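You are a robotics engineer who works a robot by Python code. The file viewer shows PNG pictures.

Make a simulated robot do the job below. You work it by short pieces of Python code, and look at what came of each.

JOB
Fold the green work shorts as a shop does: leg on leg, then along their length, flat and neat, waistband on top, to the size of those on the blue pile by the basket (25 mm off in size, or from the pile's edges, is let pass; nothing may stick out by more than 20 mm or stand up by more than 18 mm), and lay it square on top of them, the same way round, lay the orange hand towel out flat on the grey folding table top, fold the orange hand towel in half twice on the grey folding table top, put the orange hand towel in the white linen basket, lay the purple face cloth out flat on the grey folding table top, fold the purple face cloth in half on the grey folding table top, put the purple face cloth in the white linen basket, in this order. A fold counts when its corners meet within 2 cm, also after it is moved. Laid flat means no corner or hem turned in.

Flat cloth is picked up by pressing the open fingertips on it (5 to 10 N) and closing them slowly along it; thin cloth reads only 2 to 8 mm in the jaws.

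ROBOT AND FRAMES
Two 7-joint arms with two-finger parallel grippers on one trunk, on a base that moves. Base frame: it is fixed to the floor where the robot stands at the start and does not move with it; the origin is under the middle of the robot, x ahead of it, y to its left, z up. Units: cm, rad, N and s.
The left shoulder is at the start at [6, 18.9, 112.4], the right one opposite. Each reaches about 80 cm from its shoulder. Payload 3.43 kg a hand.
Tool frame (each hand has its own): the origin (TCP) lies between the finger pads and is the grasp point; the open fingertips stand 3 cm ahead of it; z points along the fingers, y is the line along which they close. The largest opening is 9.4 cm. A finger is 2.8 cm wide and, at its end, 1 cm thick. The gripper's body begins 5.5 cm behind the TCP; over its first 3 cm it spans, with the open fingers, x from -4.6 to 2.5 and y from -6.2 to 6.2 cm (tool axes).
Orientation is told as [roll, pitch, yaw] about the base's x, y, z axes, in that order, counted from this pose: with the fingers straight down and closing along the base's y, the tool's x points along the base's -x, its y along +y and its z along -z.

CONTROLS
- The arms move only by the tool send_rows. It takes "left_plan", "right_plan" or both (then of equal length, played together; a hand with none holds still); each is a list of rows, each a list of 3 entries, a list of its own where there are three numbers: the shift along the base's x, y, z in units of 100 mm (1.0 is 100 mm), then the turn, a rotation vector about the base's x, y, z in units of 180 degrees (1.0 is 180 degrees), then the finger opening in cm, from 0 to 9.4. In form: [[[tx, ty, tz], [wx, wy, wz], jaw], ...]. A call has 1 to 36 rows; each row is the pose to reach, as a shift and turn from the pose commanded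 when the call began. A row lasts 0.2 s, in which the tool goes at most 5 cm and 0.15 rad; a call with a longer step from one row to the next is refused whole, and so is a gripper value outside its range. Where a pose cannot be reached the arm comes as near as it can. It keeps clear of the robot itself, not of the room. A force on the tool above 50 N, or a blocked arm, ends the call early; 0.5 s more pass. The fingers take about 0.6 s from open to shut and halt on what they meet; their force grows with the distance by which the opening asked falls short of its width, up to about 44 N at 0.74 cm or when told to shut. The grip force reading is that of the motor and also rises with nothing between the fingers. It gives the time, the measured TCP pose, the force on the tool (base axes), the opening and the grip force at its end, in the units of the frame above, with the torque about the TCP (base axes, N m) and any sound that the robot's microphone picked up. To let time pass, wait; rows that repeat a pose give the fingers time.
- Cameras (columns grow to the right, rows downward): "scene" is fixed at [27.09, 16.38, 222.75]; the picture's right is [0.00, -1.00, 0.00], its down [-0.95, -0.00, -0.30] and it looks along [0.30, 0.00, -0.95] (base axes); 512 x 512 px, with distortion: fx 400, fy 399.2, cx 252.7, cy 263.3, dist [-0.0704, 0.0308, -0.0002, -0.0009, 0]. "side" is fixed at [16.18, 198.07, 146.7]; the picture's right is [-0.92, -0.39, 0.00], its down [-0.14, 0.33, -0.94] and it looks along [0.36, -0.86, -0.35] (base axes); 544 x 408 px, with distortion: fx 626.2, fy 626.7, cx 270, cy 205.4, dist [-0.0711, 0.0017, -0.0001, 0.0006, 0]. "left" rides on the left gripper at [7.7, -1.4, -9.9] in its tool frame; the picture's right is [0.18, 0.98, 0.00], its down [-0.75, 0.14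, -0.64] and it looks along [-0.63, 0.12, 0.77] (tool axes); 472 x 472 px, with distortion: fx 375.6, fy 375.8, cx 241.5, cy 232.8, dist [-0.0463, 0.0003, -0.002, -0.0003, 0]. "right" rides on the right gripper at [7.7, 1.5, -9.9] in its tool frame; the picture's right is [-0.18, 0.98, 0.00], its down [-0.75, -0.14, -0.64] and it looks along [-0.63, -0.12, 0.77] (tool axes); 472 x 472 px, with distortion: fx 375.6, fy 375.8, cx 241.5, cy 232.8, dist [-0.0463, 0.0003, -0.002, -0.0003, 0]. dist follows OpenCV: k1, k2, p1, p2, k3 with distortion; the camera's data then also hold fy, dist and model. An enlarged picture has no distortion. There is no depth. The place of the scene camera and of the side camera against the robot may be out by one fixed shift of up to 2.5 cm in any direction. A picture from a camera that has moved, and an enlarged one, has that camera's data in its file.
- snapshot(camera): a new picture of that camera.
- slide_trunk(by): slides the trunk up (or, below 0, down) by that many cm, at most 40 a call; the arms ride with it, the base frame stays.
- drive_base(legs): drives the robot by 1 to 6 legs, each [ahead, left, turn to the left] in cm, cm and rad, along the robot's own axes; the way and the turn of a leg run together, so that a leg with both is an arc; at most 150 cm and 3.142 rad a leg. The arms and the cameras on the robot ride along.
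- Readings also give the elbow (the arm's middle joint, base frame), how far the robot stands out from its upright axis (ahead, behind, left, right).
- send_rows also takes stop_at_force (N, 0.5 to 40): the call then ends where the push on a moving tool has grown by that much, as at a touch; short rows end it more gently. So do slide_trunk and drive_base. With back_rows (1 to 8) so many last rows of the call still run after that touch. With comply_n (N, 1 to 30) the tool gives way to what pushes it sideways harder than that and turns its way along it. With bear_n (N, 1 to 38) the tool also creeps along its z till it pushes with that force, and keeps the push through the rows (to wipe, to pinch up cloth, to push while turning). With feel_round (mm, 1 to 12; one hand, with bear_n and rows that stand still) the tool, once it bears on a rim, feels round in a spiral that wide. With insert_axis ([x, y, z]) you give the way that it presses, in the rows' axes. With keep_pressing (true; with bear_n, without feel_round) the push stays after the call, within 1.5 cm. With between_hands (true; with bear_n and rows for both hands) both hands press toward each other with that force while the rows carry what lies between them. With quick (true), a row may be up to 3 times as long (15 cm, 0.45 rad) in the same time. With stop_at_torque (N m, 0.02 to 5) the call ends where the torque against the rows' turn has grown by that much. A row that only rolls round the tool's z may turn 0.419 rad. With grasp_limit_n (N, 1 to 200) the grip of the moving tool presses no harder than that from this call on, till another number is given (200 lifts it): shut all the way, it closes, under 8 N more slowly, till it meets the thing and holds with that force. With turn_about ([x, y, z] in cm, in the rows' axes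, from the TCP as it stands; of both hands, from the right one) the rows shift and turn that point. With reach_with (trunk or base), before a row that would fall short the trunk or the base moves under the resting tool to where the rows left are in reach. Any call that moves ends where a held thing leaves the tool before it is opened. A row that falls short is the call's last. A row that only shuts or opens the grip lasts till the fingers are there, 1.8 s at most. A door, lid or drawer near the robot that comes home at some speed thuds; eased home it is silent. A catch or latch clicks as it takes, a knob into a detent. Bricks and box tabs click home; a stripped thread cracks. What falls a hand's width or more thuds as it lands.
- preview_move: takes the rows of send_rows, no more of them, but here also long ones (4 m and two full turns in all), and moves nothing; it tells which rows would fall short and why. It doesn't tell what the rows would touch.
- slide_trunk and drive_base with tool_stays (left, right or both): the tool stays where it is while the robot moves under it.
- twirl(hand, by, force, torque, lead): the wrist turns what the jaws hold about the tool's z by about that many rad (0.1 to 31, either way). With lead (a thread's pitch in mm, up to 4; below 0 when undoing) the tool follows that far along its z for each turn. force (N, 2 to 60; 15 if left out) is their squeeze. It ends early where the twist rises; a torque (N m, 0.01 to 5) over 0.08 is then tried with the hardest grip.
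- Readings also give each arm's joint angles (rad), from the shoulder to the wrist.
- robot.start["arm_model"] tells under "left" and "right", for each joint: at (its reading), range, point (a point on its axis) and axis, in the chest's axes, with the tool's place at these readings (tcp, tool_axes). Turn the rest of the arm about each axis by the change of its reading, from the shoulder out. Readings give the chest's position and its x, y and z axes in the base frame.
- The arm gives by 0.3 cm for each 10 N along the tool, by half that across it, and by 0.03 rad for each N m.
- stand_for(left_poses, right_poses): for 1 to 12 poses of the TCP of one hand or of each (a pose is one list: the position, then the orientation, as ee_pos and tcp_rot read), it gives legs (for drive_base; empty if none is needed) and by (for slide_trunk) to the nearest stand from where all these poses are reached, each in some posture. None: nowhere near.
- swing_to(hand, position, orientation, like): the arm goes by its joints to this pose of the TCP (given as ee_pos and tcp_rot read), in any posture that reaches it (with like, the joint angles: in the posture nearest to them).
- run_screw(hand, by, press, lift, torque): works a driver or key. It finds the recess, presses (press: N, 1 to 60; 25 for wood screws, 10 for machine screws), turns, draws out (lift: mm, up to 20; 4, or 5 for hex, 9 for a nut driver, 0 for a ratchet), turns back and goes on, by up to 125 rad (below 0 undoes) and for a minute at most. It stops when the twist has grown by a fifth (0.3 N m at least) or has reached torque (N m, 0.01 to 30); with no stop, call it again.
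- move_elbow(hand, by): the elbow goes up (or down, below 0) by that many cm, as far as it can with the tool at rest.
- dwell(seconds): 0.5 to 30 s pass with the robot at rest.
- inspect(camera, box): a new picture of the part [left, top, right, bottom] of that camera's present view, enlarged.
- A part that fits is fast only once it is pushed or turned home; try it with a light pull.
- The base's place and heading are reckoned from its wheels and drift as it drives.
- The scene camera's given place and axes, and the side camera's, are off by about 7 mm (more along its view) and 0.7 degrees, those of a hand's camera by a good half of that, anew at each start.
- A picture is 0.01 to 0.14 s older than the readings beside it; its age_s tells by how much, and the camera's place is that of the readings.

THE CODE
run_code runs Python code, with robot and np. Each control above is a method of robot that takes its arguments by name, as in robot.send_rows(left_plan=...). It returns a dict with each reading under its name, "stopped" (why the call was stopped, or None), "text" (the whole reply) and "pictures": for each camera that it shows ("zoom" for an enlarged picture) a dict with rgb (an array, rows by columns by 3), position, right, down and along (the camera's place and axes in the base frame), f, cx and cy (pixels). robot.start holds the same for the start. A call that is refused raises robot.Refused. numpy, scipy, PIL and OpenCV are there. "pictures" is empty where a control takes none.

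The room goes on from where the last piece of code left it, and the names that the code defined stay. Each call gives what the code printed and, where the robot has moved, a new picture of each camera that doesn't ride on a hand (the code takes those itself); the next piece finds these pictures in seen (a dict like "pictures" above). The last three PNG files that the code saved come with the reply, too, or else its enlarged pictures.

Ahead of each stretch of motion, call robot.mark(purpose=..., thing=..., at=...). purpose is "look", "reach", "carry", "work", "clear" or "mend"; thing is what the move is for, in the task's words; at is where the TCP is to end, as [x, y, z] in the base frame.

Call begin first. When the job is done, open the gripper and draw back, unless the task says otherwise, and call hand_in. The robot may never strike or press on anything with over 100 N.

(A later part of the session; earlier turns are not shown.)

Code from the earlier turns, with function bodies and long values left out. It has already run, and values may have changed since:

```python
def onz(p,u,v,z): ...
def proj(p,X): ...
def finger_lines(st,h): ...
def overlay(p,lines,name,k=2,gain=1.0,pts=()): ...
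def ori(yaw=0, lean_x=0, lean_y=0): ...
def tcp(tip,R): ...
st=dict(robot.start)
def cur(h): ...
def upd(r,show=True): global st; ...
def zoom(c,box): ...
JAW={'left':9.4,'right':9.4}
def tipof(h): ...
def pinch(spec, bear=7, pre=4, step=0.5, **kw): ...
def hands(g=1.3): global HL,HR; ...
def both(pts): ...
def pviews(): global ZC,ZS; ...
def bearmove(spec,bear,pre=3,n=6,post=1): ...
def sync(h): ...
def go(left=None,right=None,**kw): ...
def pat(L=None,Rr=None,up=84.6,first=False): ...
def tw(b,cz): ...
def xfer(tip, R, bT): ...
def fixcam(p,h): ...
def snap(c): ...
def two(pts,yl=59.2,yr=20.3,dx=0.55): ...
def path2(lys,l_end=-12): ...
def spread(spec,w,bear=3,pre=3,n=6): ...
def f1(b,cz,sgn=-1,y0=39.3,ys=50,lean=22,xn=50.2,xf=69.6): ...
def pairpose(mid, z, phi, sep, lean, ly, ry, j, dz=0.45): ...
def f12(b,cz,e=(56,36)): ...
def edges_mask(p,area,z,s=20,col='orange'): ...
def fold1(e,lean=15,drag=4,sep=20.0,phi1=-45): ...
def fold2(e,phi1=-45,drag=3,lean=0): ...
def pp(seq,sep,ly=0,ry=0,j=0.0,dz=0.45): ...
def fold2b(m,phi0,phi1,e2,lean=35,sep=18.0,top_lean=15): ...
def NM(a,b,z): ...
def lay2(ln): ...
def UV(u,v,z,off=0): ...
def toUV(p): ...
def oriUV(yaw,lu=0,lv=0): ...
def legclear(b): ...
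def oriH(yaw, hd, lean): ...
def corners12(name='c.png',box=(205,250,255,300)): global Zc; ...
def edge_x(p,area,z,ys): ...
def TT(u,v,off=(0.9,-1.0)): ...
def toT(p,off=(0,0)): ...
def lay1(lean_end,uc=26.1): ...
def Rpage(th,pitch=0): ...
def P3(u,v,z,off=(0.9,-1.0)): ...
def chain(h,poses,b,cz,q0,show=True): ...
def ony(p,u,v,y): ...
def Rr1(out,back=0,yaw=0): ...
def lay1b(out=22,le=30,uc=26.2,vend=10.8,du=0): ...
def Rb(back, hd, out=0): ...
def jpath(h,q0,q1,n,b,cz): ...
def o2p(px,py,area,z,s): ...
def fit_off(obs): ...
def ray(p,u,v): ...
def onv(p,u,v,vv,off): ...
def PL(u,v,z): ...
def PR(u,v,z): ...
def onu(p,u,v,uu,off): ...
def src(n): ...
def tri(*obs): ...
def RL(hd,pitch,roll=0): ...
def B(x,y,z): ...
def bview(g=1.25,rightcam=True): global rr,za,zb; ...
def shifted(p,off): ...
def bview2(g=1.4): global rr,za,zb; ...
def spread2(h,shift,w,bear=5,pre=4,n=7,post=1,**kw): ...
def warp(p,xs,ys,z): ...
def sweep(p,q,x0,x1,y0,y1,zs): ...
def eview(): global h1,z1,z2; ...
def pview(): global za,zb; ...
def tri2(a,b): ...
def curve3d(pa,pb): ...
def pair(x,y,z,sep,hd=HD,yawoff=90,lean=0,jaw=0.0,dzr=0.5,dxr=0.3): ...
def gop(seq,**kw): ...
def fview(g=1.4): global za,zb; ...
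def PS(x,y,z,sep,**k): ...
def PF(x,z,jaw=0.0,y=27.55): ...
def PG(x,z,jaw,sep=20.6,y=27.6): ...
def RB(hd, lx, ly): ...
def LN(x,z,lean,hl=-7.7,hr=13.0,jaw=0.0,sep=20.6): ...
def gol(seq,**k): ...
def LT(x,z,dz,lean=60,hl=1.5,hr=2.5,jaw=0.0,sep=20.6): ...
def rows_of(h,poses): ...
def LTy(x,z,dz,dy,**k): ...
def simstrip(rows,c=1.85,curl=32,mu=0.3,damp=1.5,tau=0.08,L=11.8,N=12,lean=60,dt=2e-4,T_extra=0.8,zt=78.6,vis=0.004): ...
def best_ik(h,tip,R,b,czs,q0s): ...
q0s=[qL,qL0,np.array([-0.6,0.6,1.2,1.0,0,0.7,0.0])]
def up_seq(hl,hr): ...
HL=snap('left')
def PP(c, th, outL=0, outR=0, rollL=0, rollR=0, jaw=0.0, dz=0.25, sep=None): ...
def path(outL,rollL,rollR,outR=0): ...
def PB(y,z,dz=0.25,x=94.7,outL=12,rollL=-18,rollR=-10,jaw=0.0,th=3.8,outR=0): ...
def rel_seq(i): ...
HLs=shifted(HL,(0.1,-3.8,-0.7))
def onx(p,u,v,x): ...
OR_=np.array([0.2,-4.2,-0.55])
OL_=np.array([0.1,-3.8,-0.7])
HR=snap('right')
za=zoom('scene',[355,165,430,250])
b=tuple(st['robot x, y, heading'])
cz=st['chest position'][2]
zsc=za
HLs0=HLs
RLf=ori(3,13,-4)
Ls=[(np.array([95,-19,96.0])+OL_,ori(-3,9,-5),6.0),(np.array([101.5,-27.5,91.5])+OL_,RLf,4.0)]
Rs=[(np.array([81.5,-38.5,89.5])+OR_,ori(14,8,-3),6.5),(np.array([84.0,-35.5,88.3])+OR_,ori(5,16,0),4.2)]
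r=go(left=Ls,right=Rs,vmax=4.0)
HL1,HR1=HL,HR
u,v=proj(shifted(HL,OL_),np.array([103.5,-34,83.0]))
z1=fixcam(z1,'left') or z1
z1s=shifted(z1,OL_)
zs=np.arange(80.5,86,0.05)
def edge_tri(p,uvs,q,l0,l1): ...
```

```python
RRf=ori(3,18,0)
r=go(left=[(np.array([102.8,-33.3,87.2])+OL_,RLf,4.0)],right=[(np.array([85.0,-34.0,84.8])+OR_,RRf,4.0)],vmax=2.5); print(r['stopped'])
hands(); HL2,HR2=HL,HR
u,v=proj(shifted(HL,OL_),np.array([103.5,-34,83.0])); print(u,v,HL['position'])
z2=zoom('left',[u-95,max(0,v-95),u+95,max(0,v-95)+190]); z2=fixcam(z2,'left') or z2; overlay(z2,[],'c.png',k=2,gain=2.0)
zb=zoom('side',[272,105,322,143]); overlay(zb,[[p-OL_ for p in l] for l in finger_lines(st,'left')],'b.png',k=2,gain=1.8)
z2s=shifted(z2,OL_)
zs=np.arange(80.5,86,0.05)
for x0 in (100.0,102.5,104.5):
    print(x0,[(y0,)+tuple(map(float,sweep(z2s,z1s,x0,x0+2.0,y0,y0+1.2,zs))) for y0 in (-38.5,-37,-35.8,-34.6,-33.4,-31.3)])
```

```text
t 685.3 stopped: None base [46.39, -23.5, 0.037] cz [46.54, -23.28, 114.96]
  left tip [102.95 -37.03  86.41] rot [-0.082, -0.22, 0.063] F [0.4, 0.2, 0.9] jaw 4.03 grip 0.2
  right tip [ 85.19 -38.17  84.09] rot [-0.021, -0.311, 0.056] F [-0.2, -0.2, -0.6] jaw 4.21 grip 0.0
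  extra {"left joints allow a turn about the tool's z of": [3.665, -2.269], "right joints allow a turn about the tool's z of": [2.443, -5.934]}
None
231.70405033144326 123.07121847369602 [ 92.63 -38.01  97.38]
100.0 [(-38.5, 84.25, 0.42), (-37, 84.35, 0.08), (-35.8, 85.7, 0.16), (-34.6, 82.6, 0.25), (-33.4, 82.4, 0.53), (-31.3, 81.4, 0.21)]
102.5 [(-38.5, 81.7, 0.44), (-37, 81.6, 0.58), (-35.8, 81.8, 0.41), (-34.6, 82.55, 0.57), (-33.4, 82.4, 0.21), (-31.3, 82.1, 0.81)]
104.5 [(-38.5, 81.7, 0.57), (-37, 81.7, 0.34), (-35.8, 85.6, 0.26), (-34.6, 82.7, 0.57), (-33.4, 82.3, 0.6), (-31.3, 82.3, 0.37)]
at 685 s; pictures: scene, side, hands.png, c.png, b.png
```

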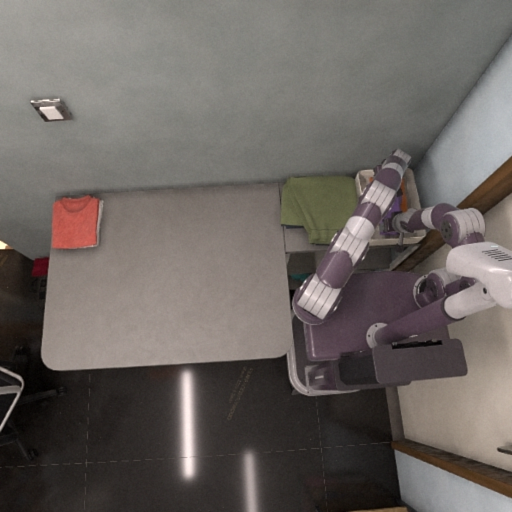

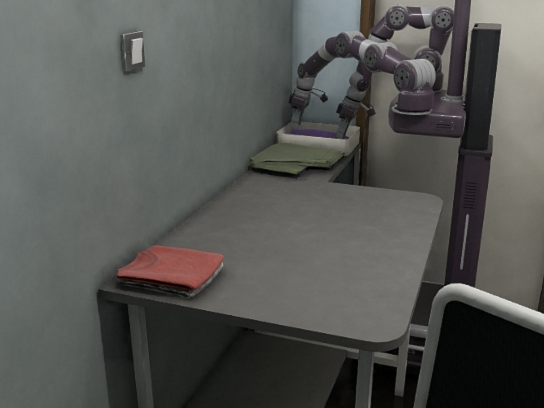

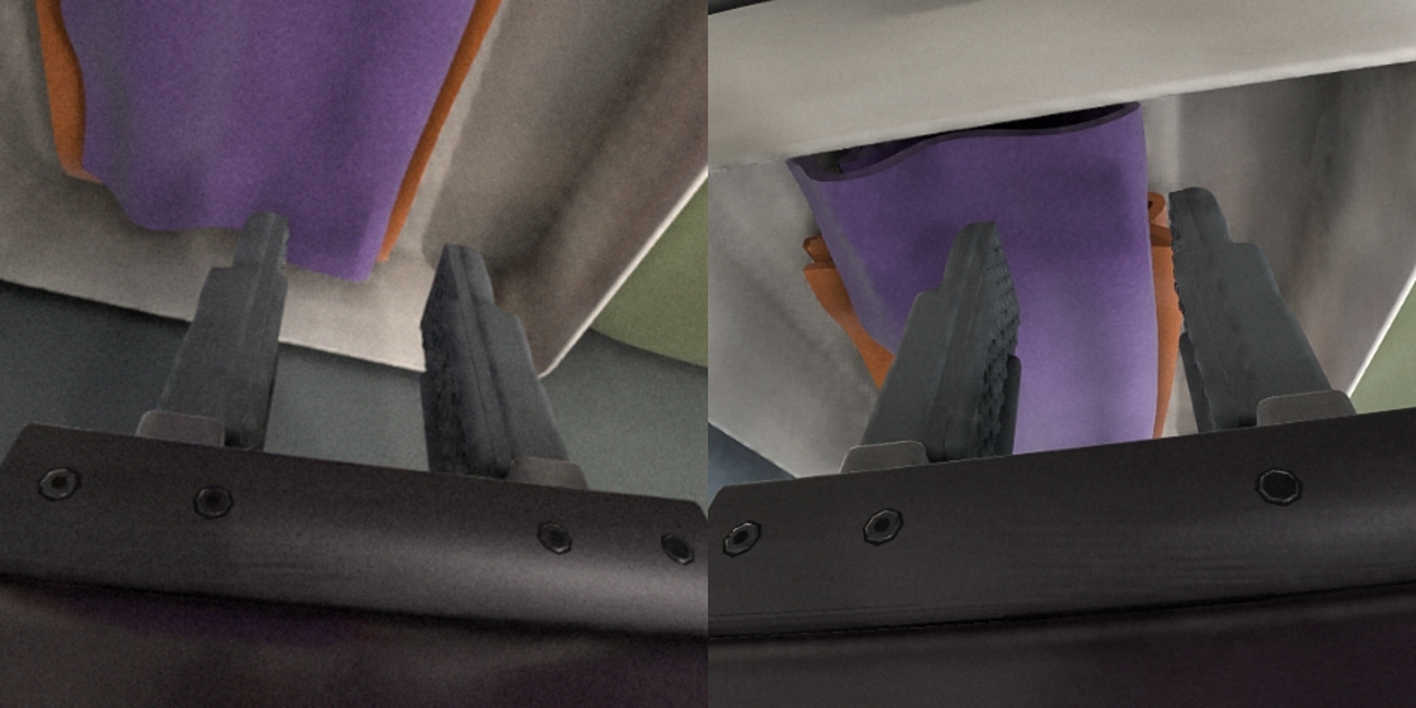

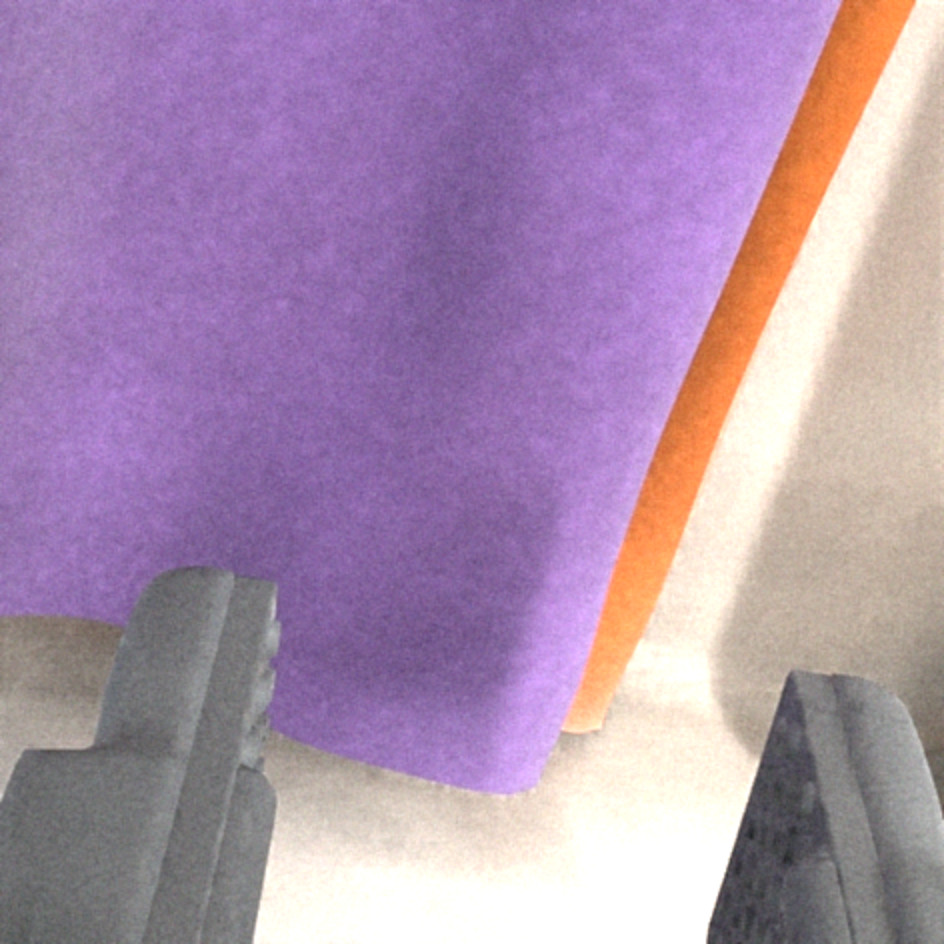

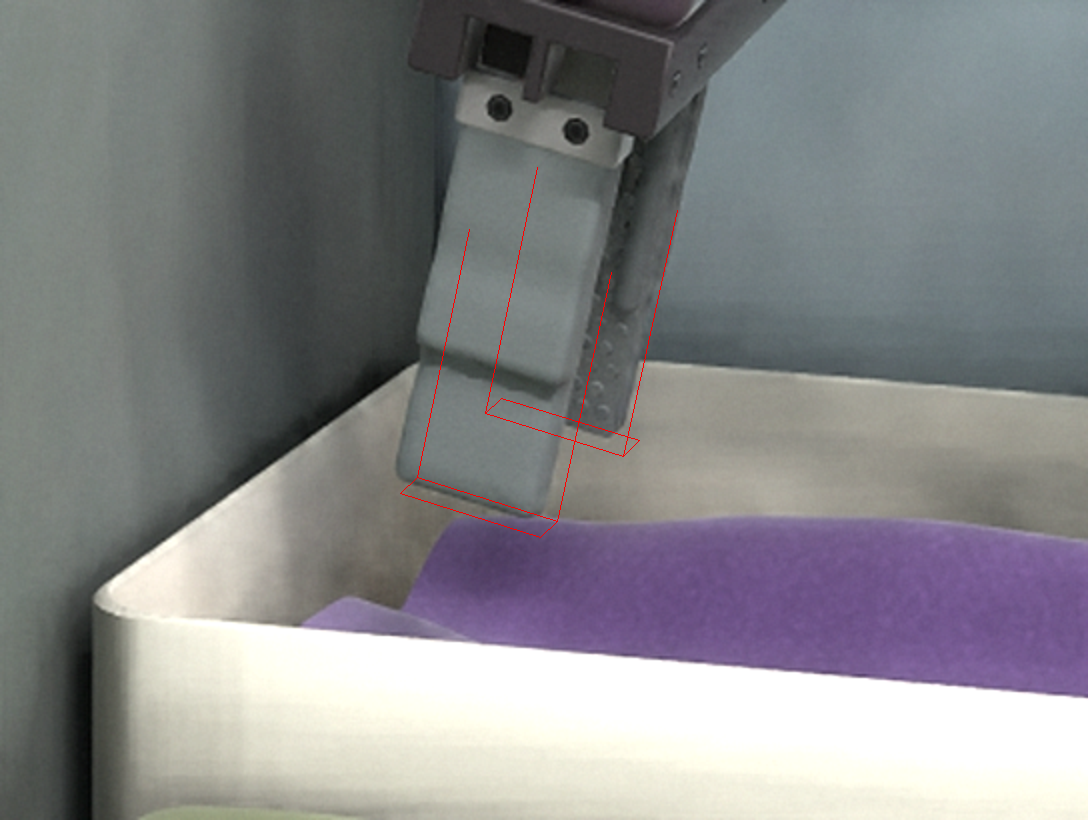

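```python
OL2=np.array([0.15,-3.8,-1.0])
z1s=shifted(z1,OL2); z2s=shifted(z2,OL2); HL1s=shifted(HL1,OL2); HL2s=shifted(HL2,OL2)
def ray_plane(p,uv,q,l0,l1):
    o1,d0=ray(q,*l0); _,d1=ray(q,*l1); n=np.cross(d0,d1); o,d=ray(p,*uv); return (o+d*(np.dot(o1-o,n)/np.dot(d,n))).round(2)
print('far edge via side',[ray_plane(zb,(u/2,v/2),z2s,(520/2,794/2),(290/2,742/2)).tolist() for u,v in((303,627),(325,612),(350,598),(403,610),(425,560),(455,520))])
print('peak tri',[tri((zb,350/2,598/2),(z2s,u/2,v/2)) for u,v in((520,793),(450,788),(380,770),(300,745))])
print('edge tri',[tri((zb,303/2,627/2),(z2s,u/2,v/2)) for u,v in((535,785),(520,793),(450,788),(380,770))])
# rim check by the two hand views
print('left rim',[ray_plane(HL2s,(u/1.5,v/1.5),HL1s,(412/1.5,235/1.5),(493/1.5,5/1.5)).tolist() for u,v in((580,330),(640,252),(700,176))])
print('left rim by scene',onz(zsc,150/2,640/2,86).round(1), 'by side',[onz(zb,u/2,v/2,86).round(1).tolist() for u,v in((130,617),(600,655),(1080,695))])
print('fold line',[ray_plane(z2s,(u/2,v/2),z1s,(628/2,620/2),(668/2,260/2)).tolist() for u,v in((560,735),(620,560),(700,345))])
print('towel edge',[ray_plane(z2s,(u/2,v/2),z1s,(715/2,530/2),(745/2,200/2)).tolist() for u,v in((612,700),(670,555),(750,350))])
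print('corner',tri((z2s,533/2,788/2),(z1s,615/2,695/2)),tri((z2s,600/2,730/2),(z1s,712/2,665/2)))
```

```text
far edge via side [[107.26, -33.44, 83.53], [107.31, -34.7, 83.52], [107.63, -36.84, 83.27], [112.29, -51.78, 79.1], [109.01, -44.43, 82.14], [107.3, -41.58, 83.76]]
peak tri [(array([106.12, -32.73,  84.46]), [0.12, 0.12]), (array([106.43, -33.44,  84.29]), [0.16, 0.16]), (array([106.7 , -34.21,  84.06]), [0.12, 0.12]), (array([107.01, -35.12,  83.77]), [0.06, 0.06])]
edge tri [(array([106.86, -32.49,  83.77]), [0.04, 0.04]), (array([106.96, -32.63,  83.77]), [0.02, 0.02]), (array([107.28, -33.39,  83.58]), [0.06, 0.06]), (array([107.57, -34.2 ,  83.34]), [0.02, 0.02])]
left rim [[105.47, -25.12, 85.04], [101.92, -25.2, 84.89], [99.25, -25.27, 84.85]]
left rim by scene [ 88.5 -24.7  86. ] by side [[106.9, -23.9, 86.0], [98.0, -24.6, 86.0], [89.1, -25.3, 86.0]]
fold line [[106.81, -32.31, 82.88], [104.44, -32.28, 82.63], [101.88, -32.21, 82.56]]
towel edge [[107.75, -31.6, 81.01], [105.19, -31.6, 81.33], [102.34, -31.6, 81.62]]
corner (array([107.7 , -32.4 ,  82.88]), [0.02, 0.02]) (array([108.7 , -31.54,  80.54]), [0.02, 0.02])
at 685 s; pictures: none, as the robot has not moved
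```

```python
RLf=ori(2,15,0)
pLf=np.array([104.3,-33.65,83.05])+OL2; pRf=np.array([85.3,-33.75,80.8])+OR_
r=go(left=[(pLf+[-0.5,0,2.0],RLf,3.9),(pLf,RLf,3.9)],right=[(pRf+[-0.3,0,2.0],RRf,4.0),(pRf,RRf,4.0)],vmax=1.5); print(r['stopped'],st['left_joint angles'])
hands()
z3=zoom('left',[150,70,340,260]); z3=fixcam(z3,'left') or z3; overlay(z3,[],'c.png',k=2,gain=2.0)
z4=zoom('right',[130,70,370,260]); z4=fixcam(z4,'right') or z4; overlay(z4,[],'b.png',k=2,gain=1.6)
```

```text
t 686.7 stopped: None base [46.39, -23.5, 0.037] cz [46.58, -23.27, 114.42]
  left tip [104.57 -37.32  81.94] rot [-0.012, -0.262, 0.033] F [0.5, 0.1, 0.9] jaw 4.03 grip 0.1
  right tip [ 85.6  -37.93  80.13] rot [-0.016, -0.31, 0.056] F [0.4, -0.4, -0.2] jaw 4.21 grip 0.4
  extra {"left joints allow a turn about the tool's z of": [3.665, -2.094], "right joints allow a turn about the tool's z of": [1.222, -5.934]}
None [-0.656, 1.503, -0.141, 0.738, -0.201, 0.831, 0.768]
at 687 s; pictures: scene, side, hands.png, c.png, b.png
```

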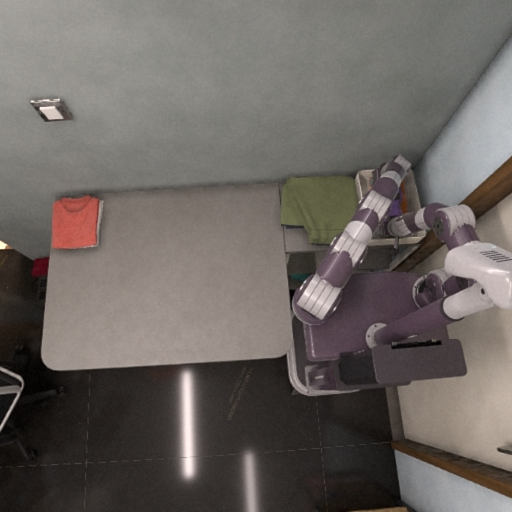

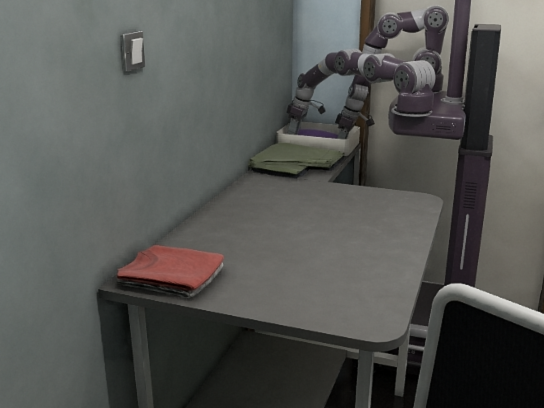

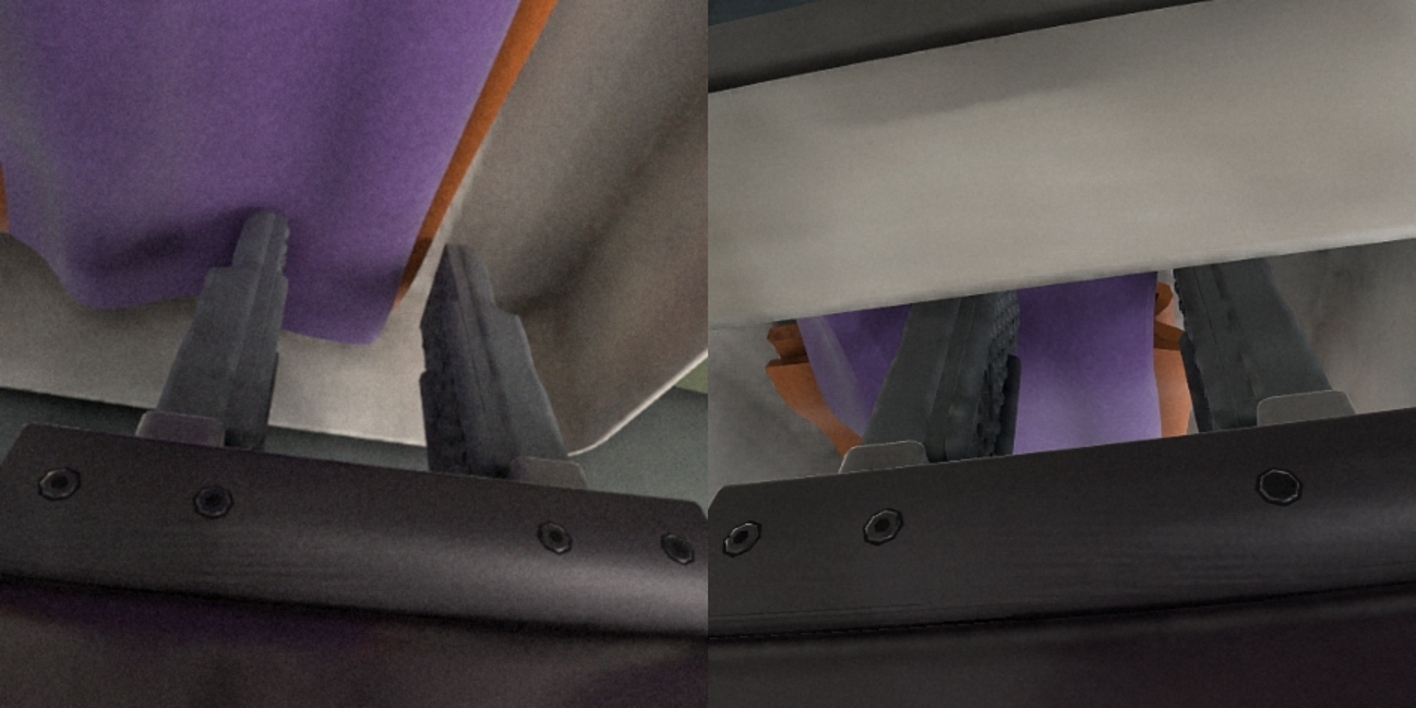

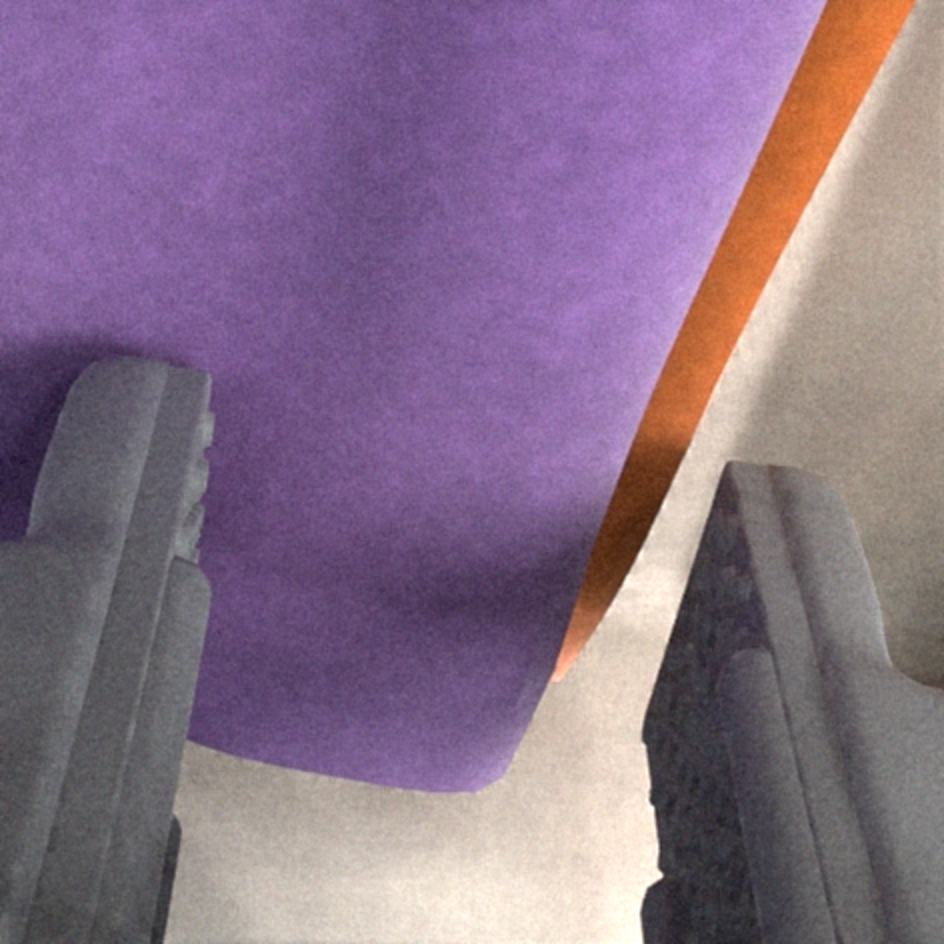

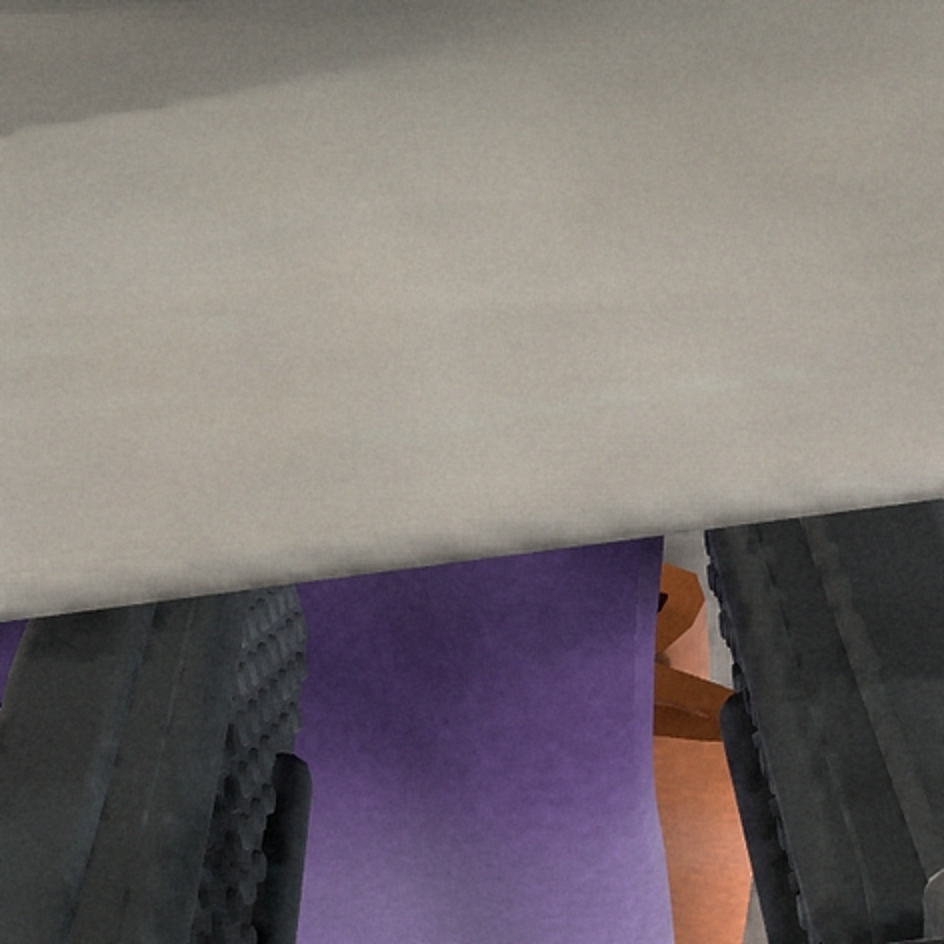

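```python
ax=lambda h:(lambda a:a*np.sign(a[1]))(cur(h)[1][:,1])
r=pinch({'right':-1.75*ax('right')},bear=3.5,pre=3)
aL=ax('left'); n=8; w=3.9
rows=[]
for i in range(1,n+1):
    s=i/n; d=-aL*1.65*s+np.array([0,0,-0.55*min(1,s*1.3)])
    rows.append([list(map(float,d/10)),[0,0,0],float(w*(1-s))])
rows+=[rows[-1]]*2
r=robot.send_rows(left_plan=rows); upd(r); JAW['left']=0.0; sync('left')
hands()
z3=zoom('left',[150,70,340,260]); z3=fixcam(z3,'left') or z3; overlay(z3,[],'c.png',k=2,gain=2.0)
za=zoom('scene',[365,170,430,245]); overlay(za,[],'a.png',k=2,gain=1.3)
```

```text
t 689.6 stopped: None base [46.39, -23.5, 0.037] cz [46.51, -23.25, 114.43]
  left tip [104.53 -37.31  81.97] rot [-0.012, -0.264, 0.033] F [0.5, 0.4, 0.8] jaw 4.03 grip 0.0
  right tip [ 85.78 -39.69  79.76] rot [-0.016, -0.31, 0.058] F [-0.5, 1.3, 4.3] jaw 0.62 grip 16.4
  extra {'left_mean force': [0.51, 0.23, 0.82], 'right_mean force': [0.08, 1.23, 2.8], "right joints allow a turn about the tool's z of": [1.222, -5.76]}
t 691.9 stopped: None base [46.39, -23.5, 0.037] cz [46.5, -23.25, 114.43]
  left tip [104.56 -39.01  81.42] rot [-0.007, -0.265, 0.031] F [0.5, 0.7, 1.3] jaw 0.44 grip 43.7
  right tip [ 85.77 -39.7   79.77] rot [-0.016, -0.31, 0.058] F [-0.3, 0.9, 3.8] jaw 0.62 grip 16.2
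  extra {'left_mean force': [0.51, 0.67, 1.28], 'right_mean force': [-0.14, 1.08, 3.76], "left joints allow a turn about the tool's z of": [3.665, -2.094]}
at 692 s; pictures: scene, side, hands.png, c.png, a.png
```

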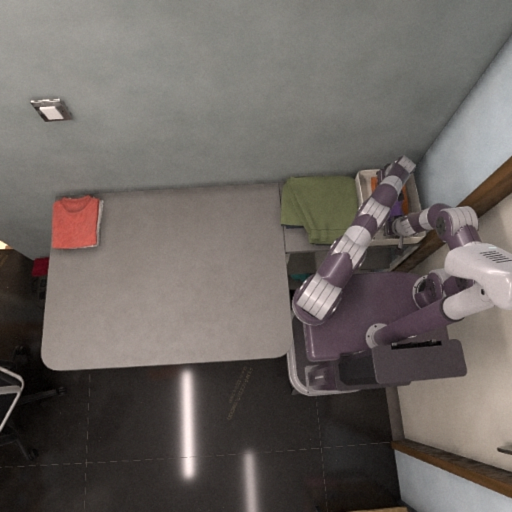

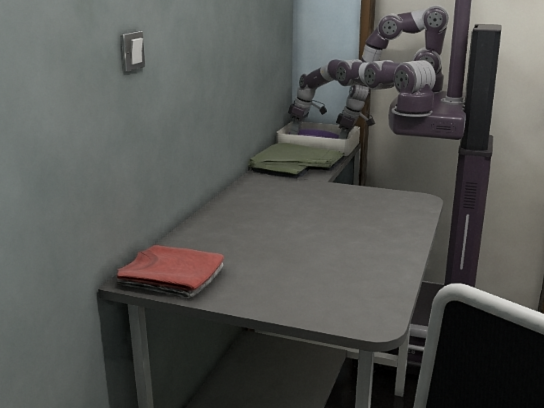

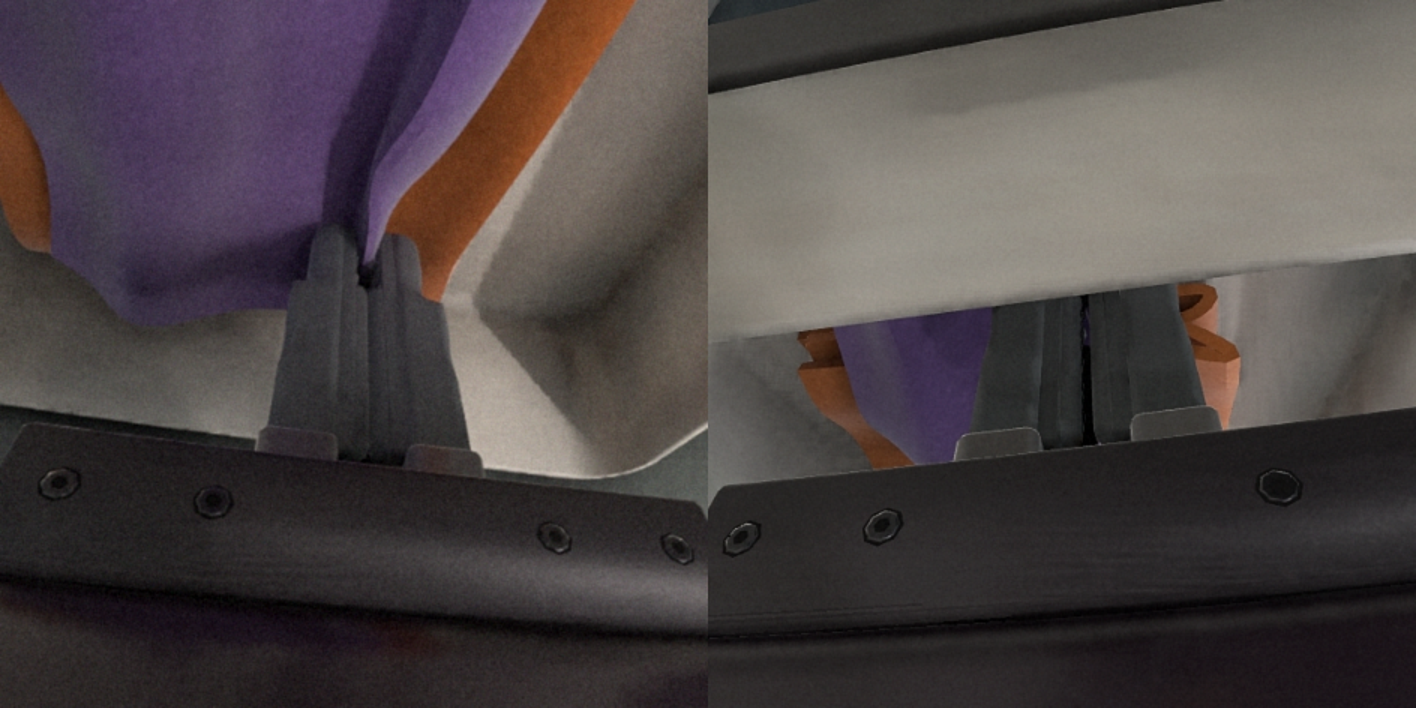

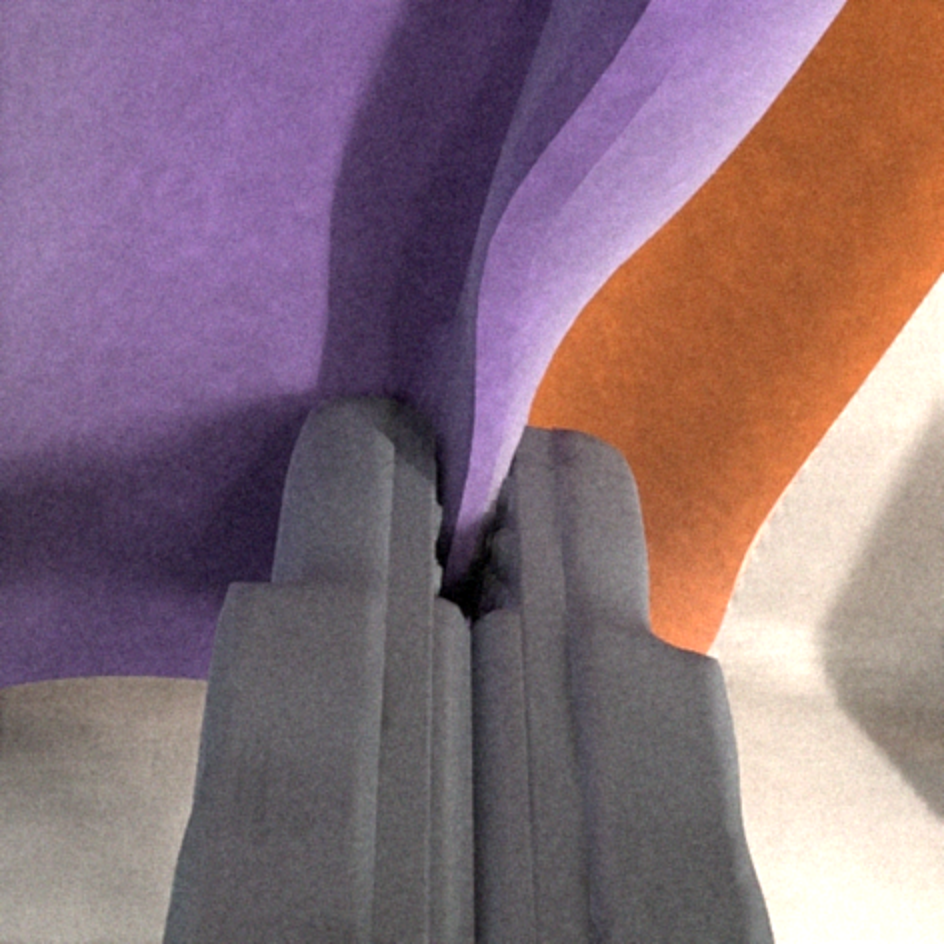

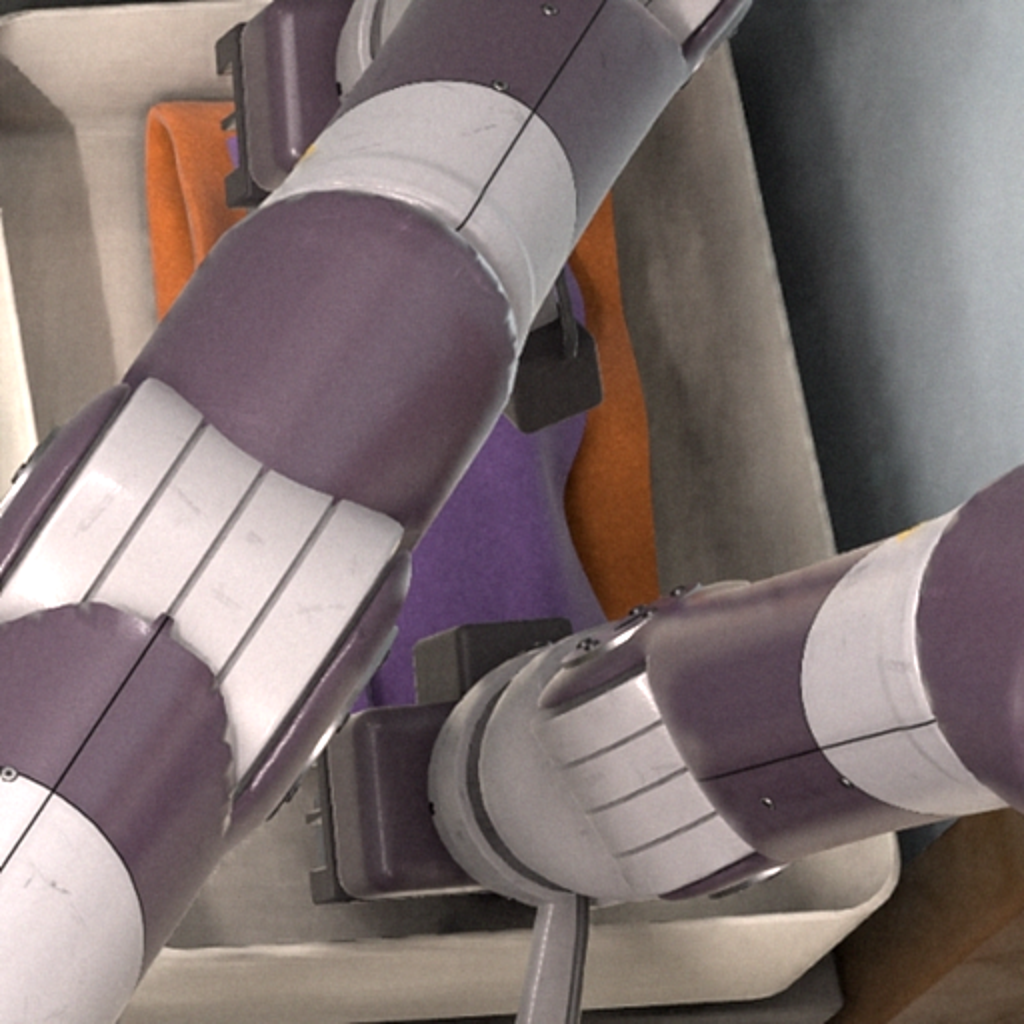

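```python
za=zoom('scene',[366,171,390,195]); overlay(za,[[p-OL2 for p in l] for l in finger_lines(st,'left')],'a.png',k=2,gain=1.5)
zb=zoom('side',[272,112,322,150]); overlay(zb,[],'b.png',k=2,gain=1.8)
z5=zoom('left',[170,0,400,230]); z5=fixcam(z5,'left') or z5; overlay(z5,[],'c.png',k=2,gain=2.2)
```

```text
at 692 s; pictures: a.png, b.png, c.png
```

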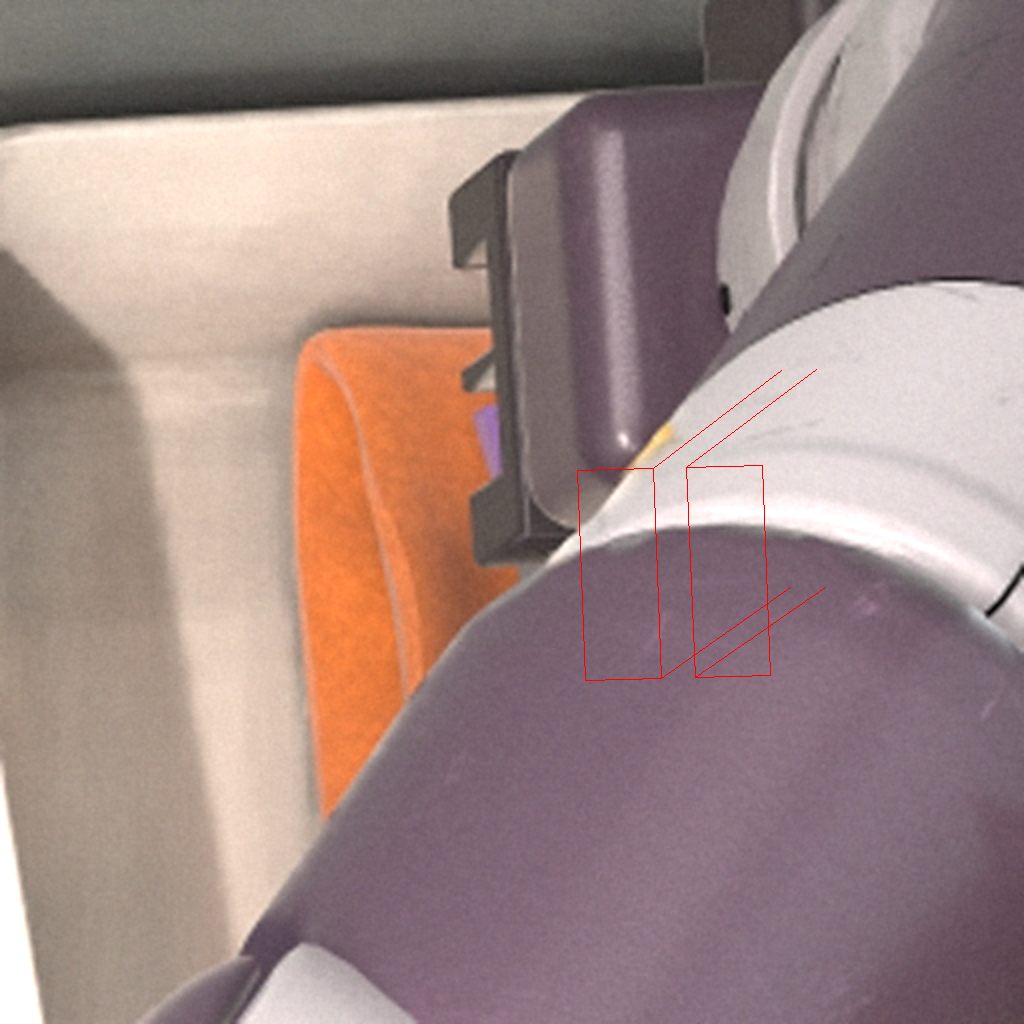

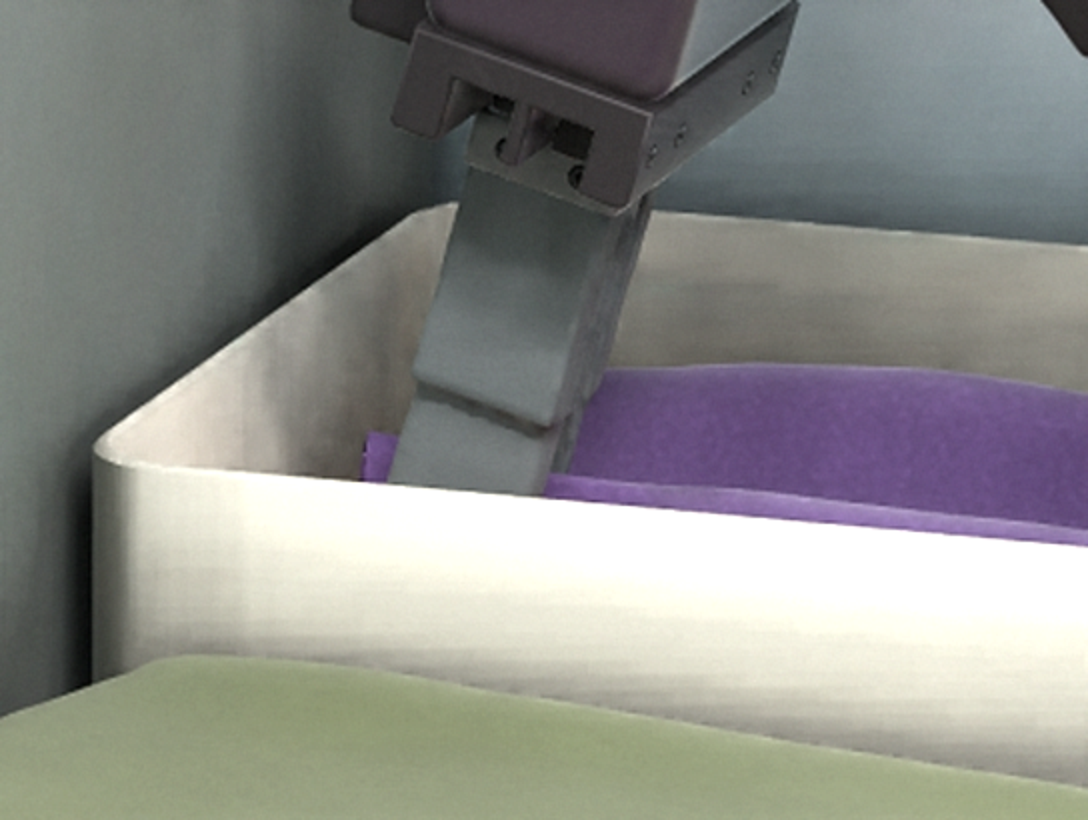

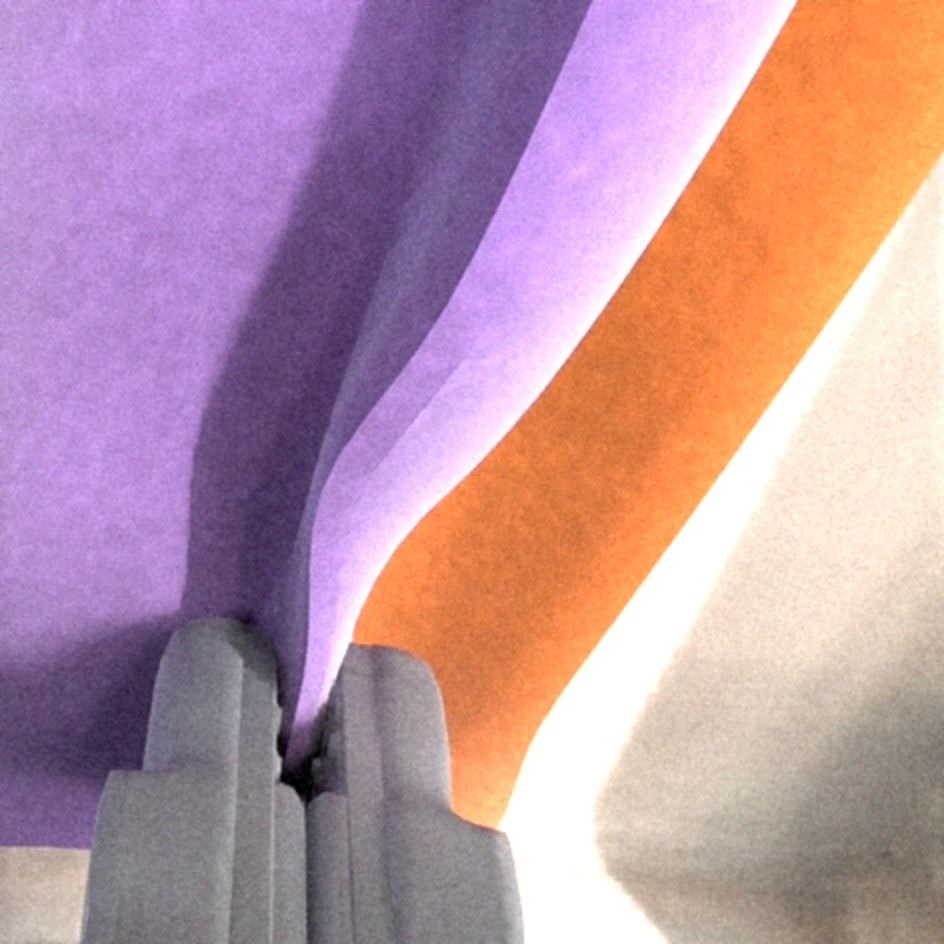

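```python
pL=tipof('left'); pR=tipof('right'); RLn=cur('left')[1]
Ls=[(pL+[0,0.5,0.4],RLf,1.6),(pL+[0,1.5,0.9],RLf,3.6),(pL+[-0.6,1.7,2.6],ori(2,12,-4),3.9)]
Rs=[(pR+[0,0,0.8],ori(3,15,0),0.0),(pR+[-0.2,0,2.0],ori(3,9,0),0.0),(pR+[-0.45,0.1,3.4],ori(3,2,0),0.0)]
r=go(left=Ls,right=Rs,vmax=1.2,wmax=0.08); print(r['stopped'])
hands()
z3=zoom('left',[130,40,360,270]); z3=fixcam(z3,'left') or z3; overlay(z3,[],'b.png',k=2,gain=2.0)
z4=zoom('right',[150,50,330,230]); z4=fixcam(z4,'right') or z4; overlay(z4,[],'c.png',k=2,gain=1.7)
```

```text
t 695.4 stopped: None base [46.39, -23.5, 0.037] cz [46.54, -23.25, 114.66]
  left tip [103.95 -37.29  84.01] rot [-0.075, -0.204, 0.05] F [0.6, -0.1, -0.1] jaw 3.95 grip 0.0
  right tip [ 85.45 -39.69  83.31] rot [-0.014, -0.058, 0.047] F [1.4, -0.2, 0.2] jaw 0.47 grip 44.0
  extra {"left joints allow a turn about the tool's z of": [3.665, -2.269], "right joints allow a turn about the tool's z of": [2.967, -3.491]}
None
at 696 s; pictures: scene, side, hands.png, b.png, c.png
```

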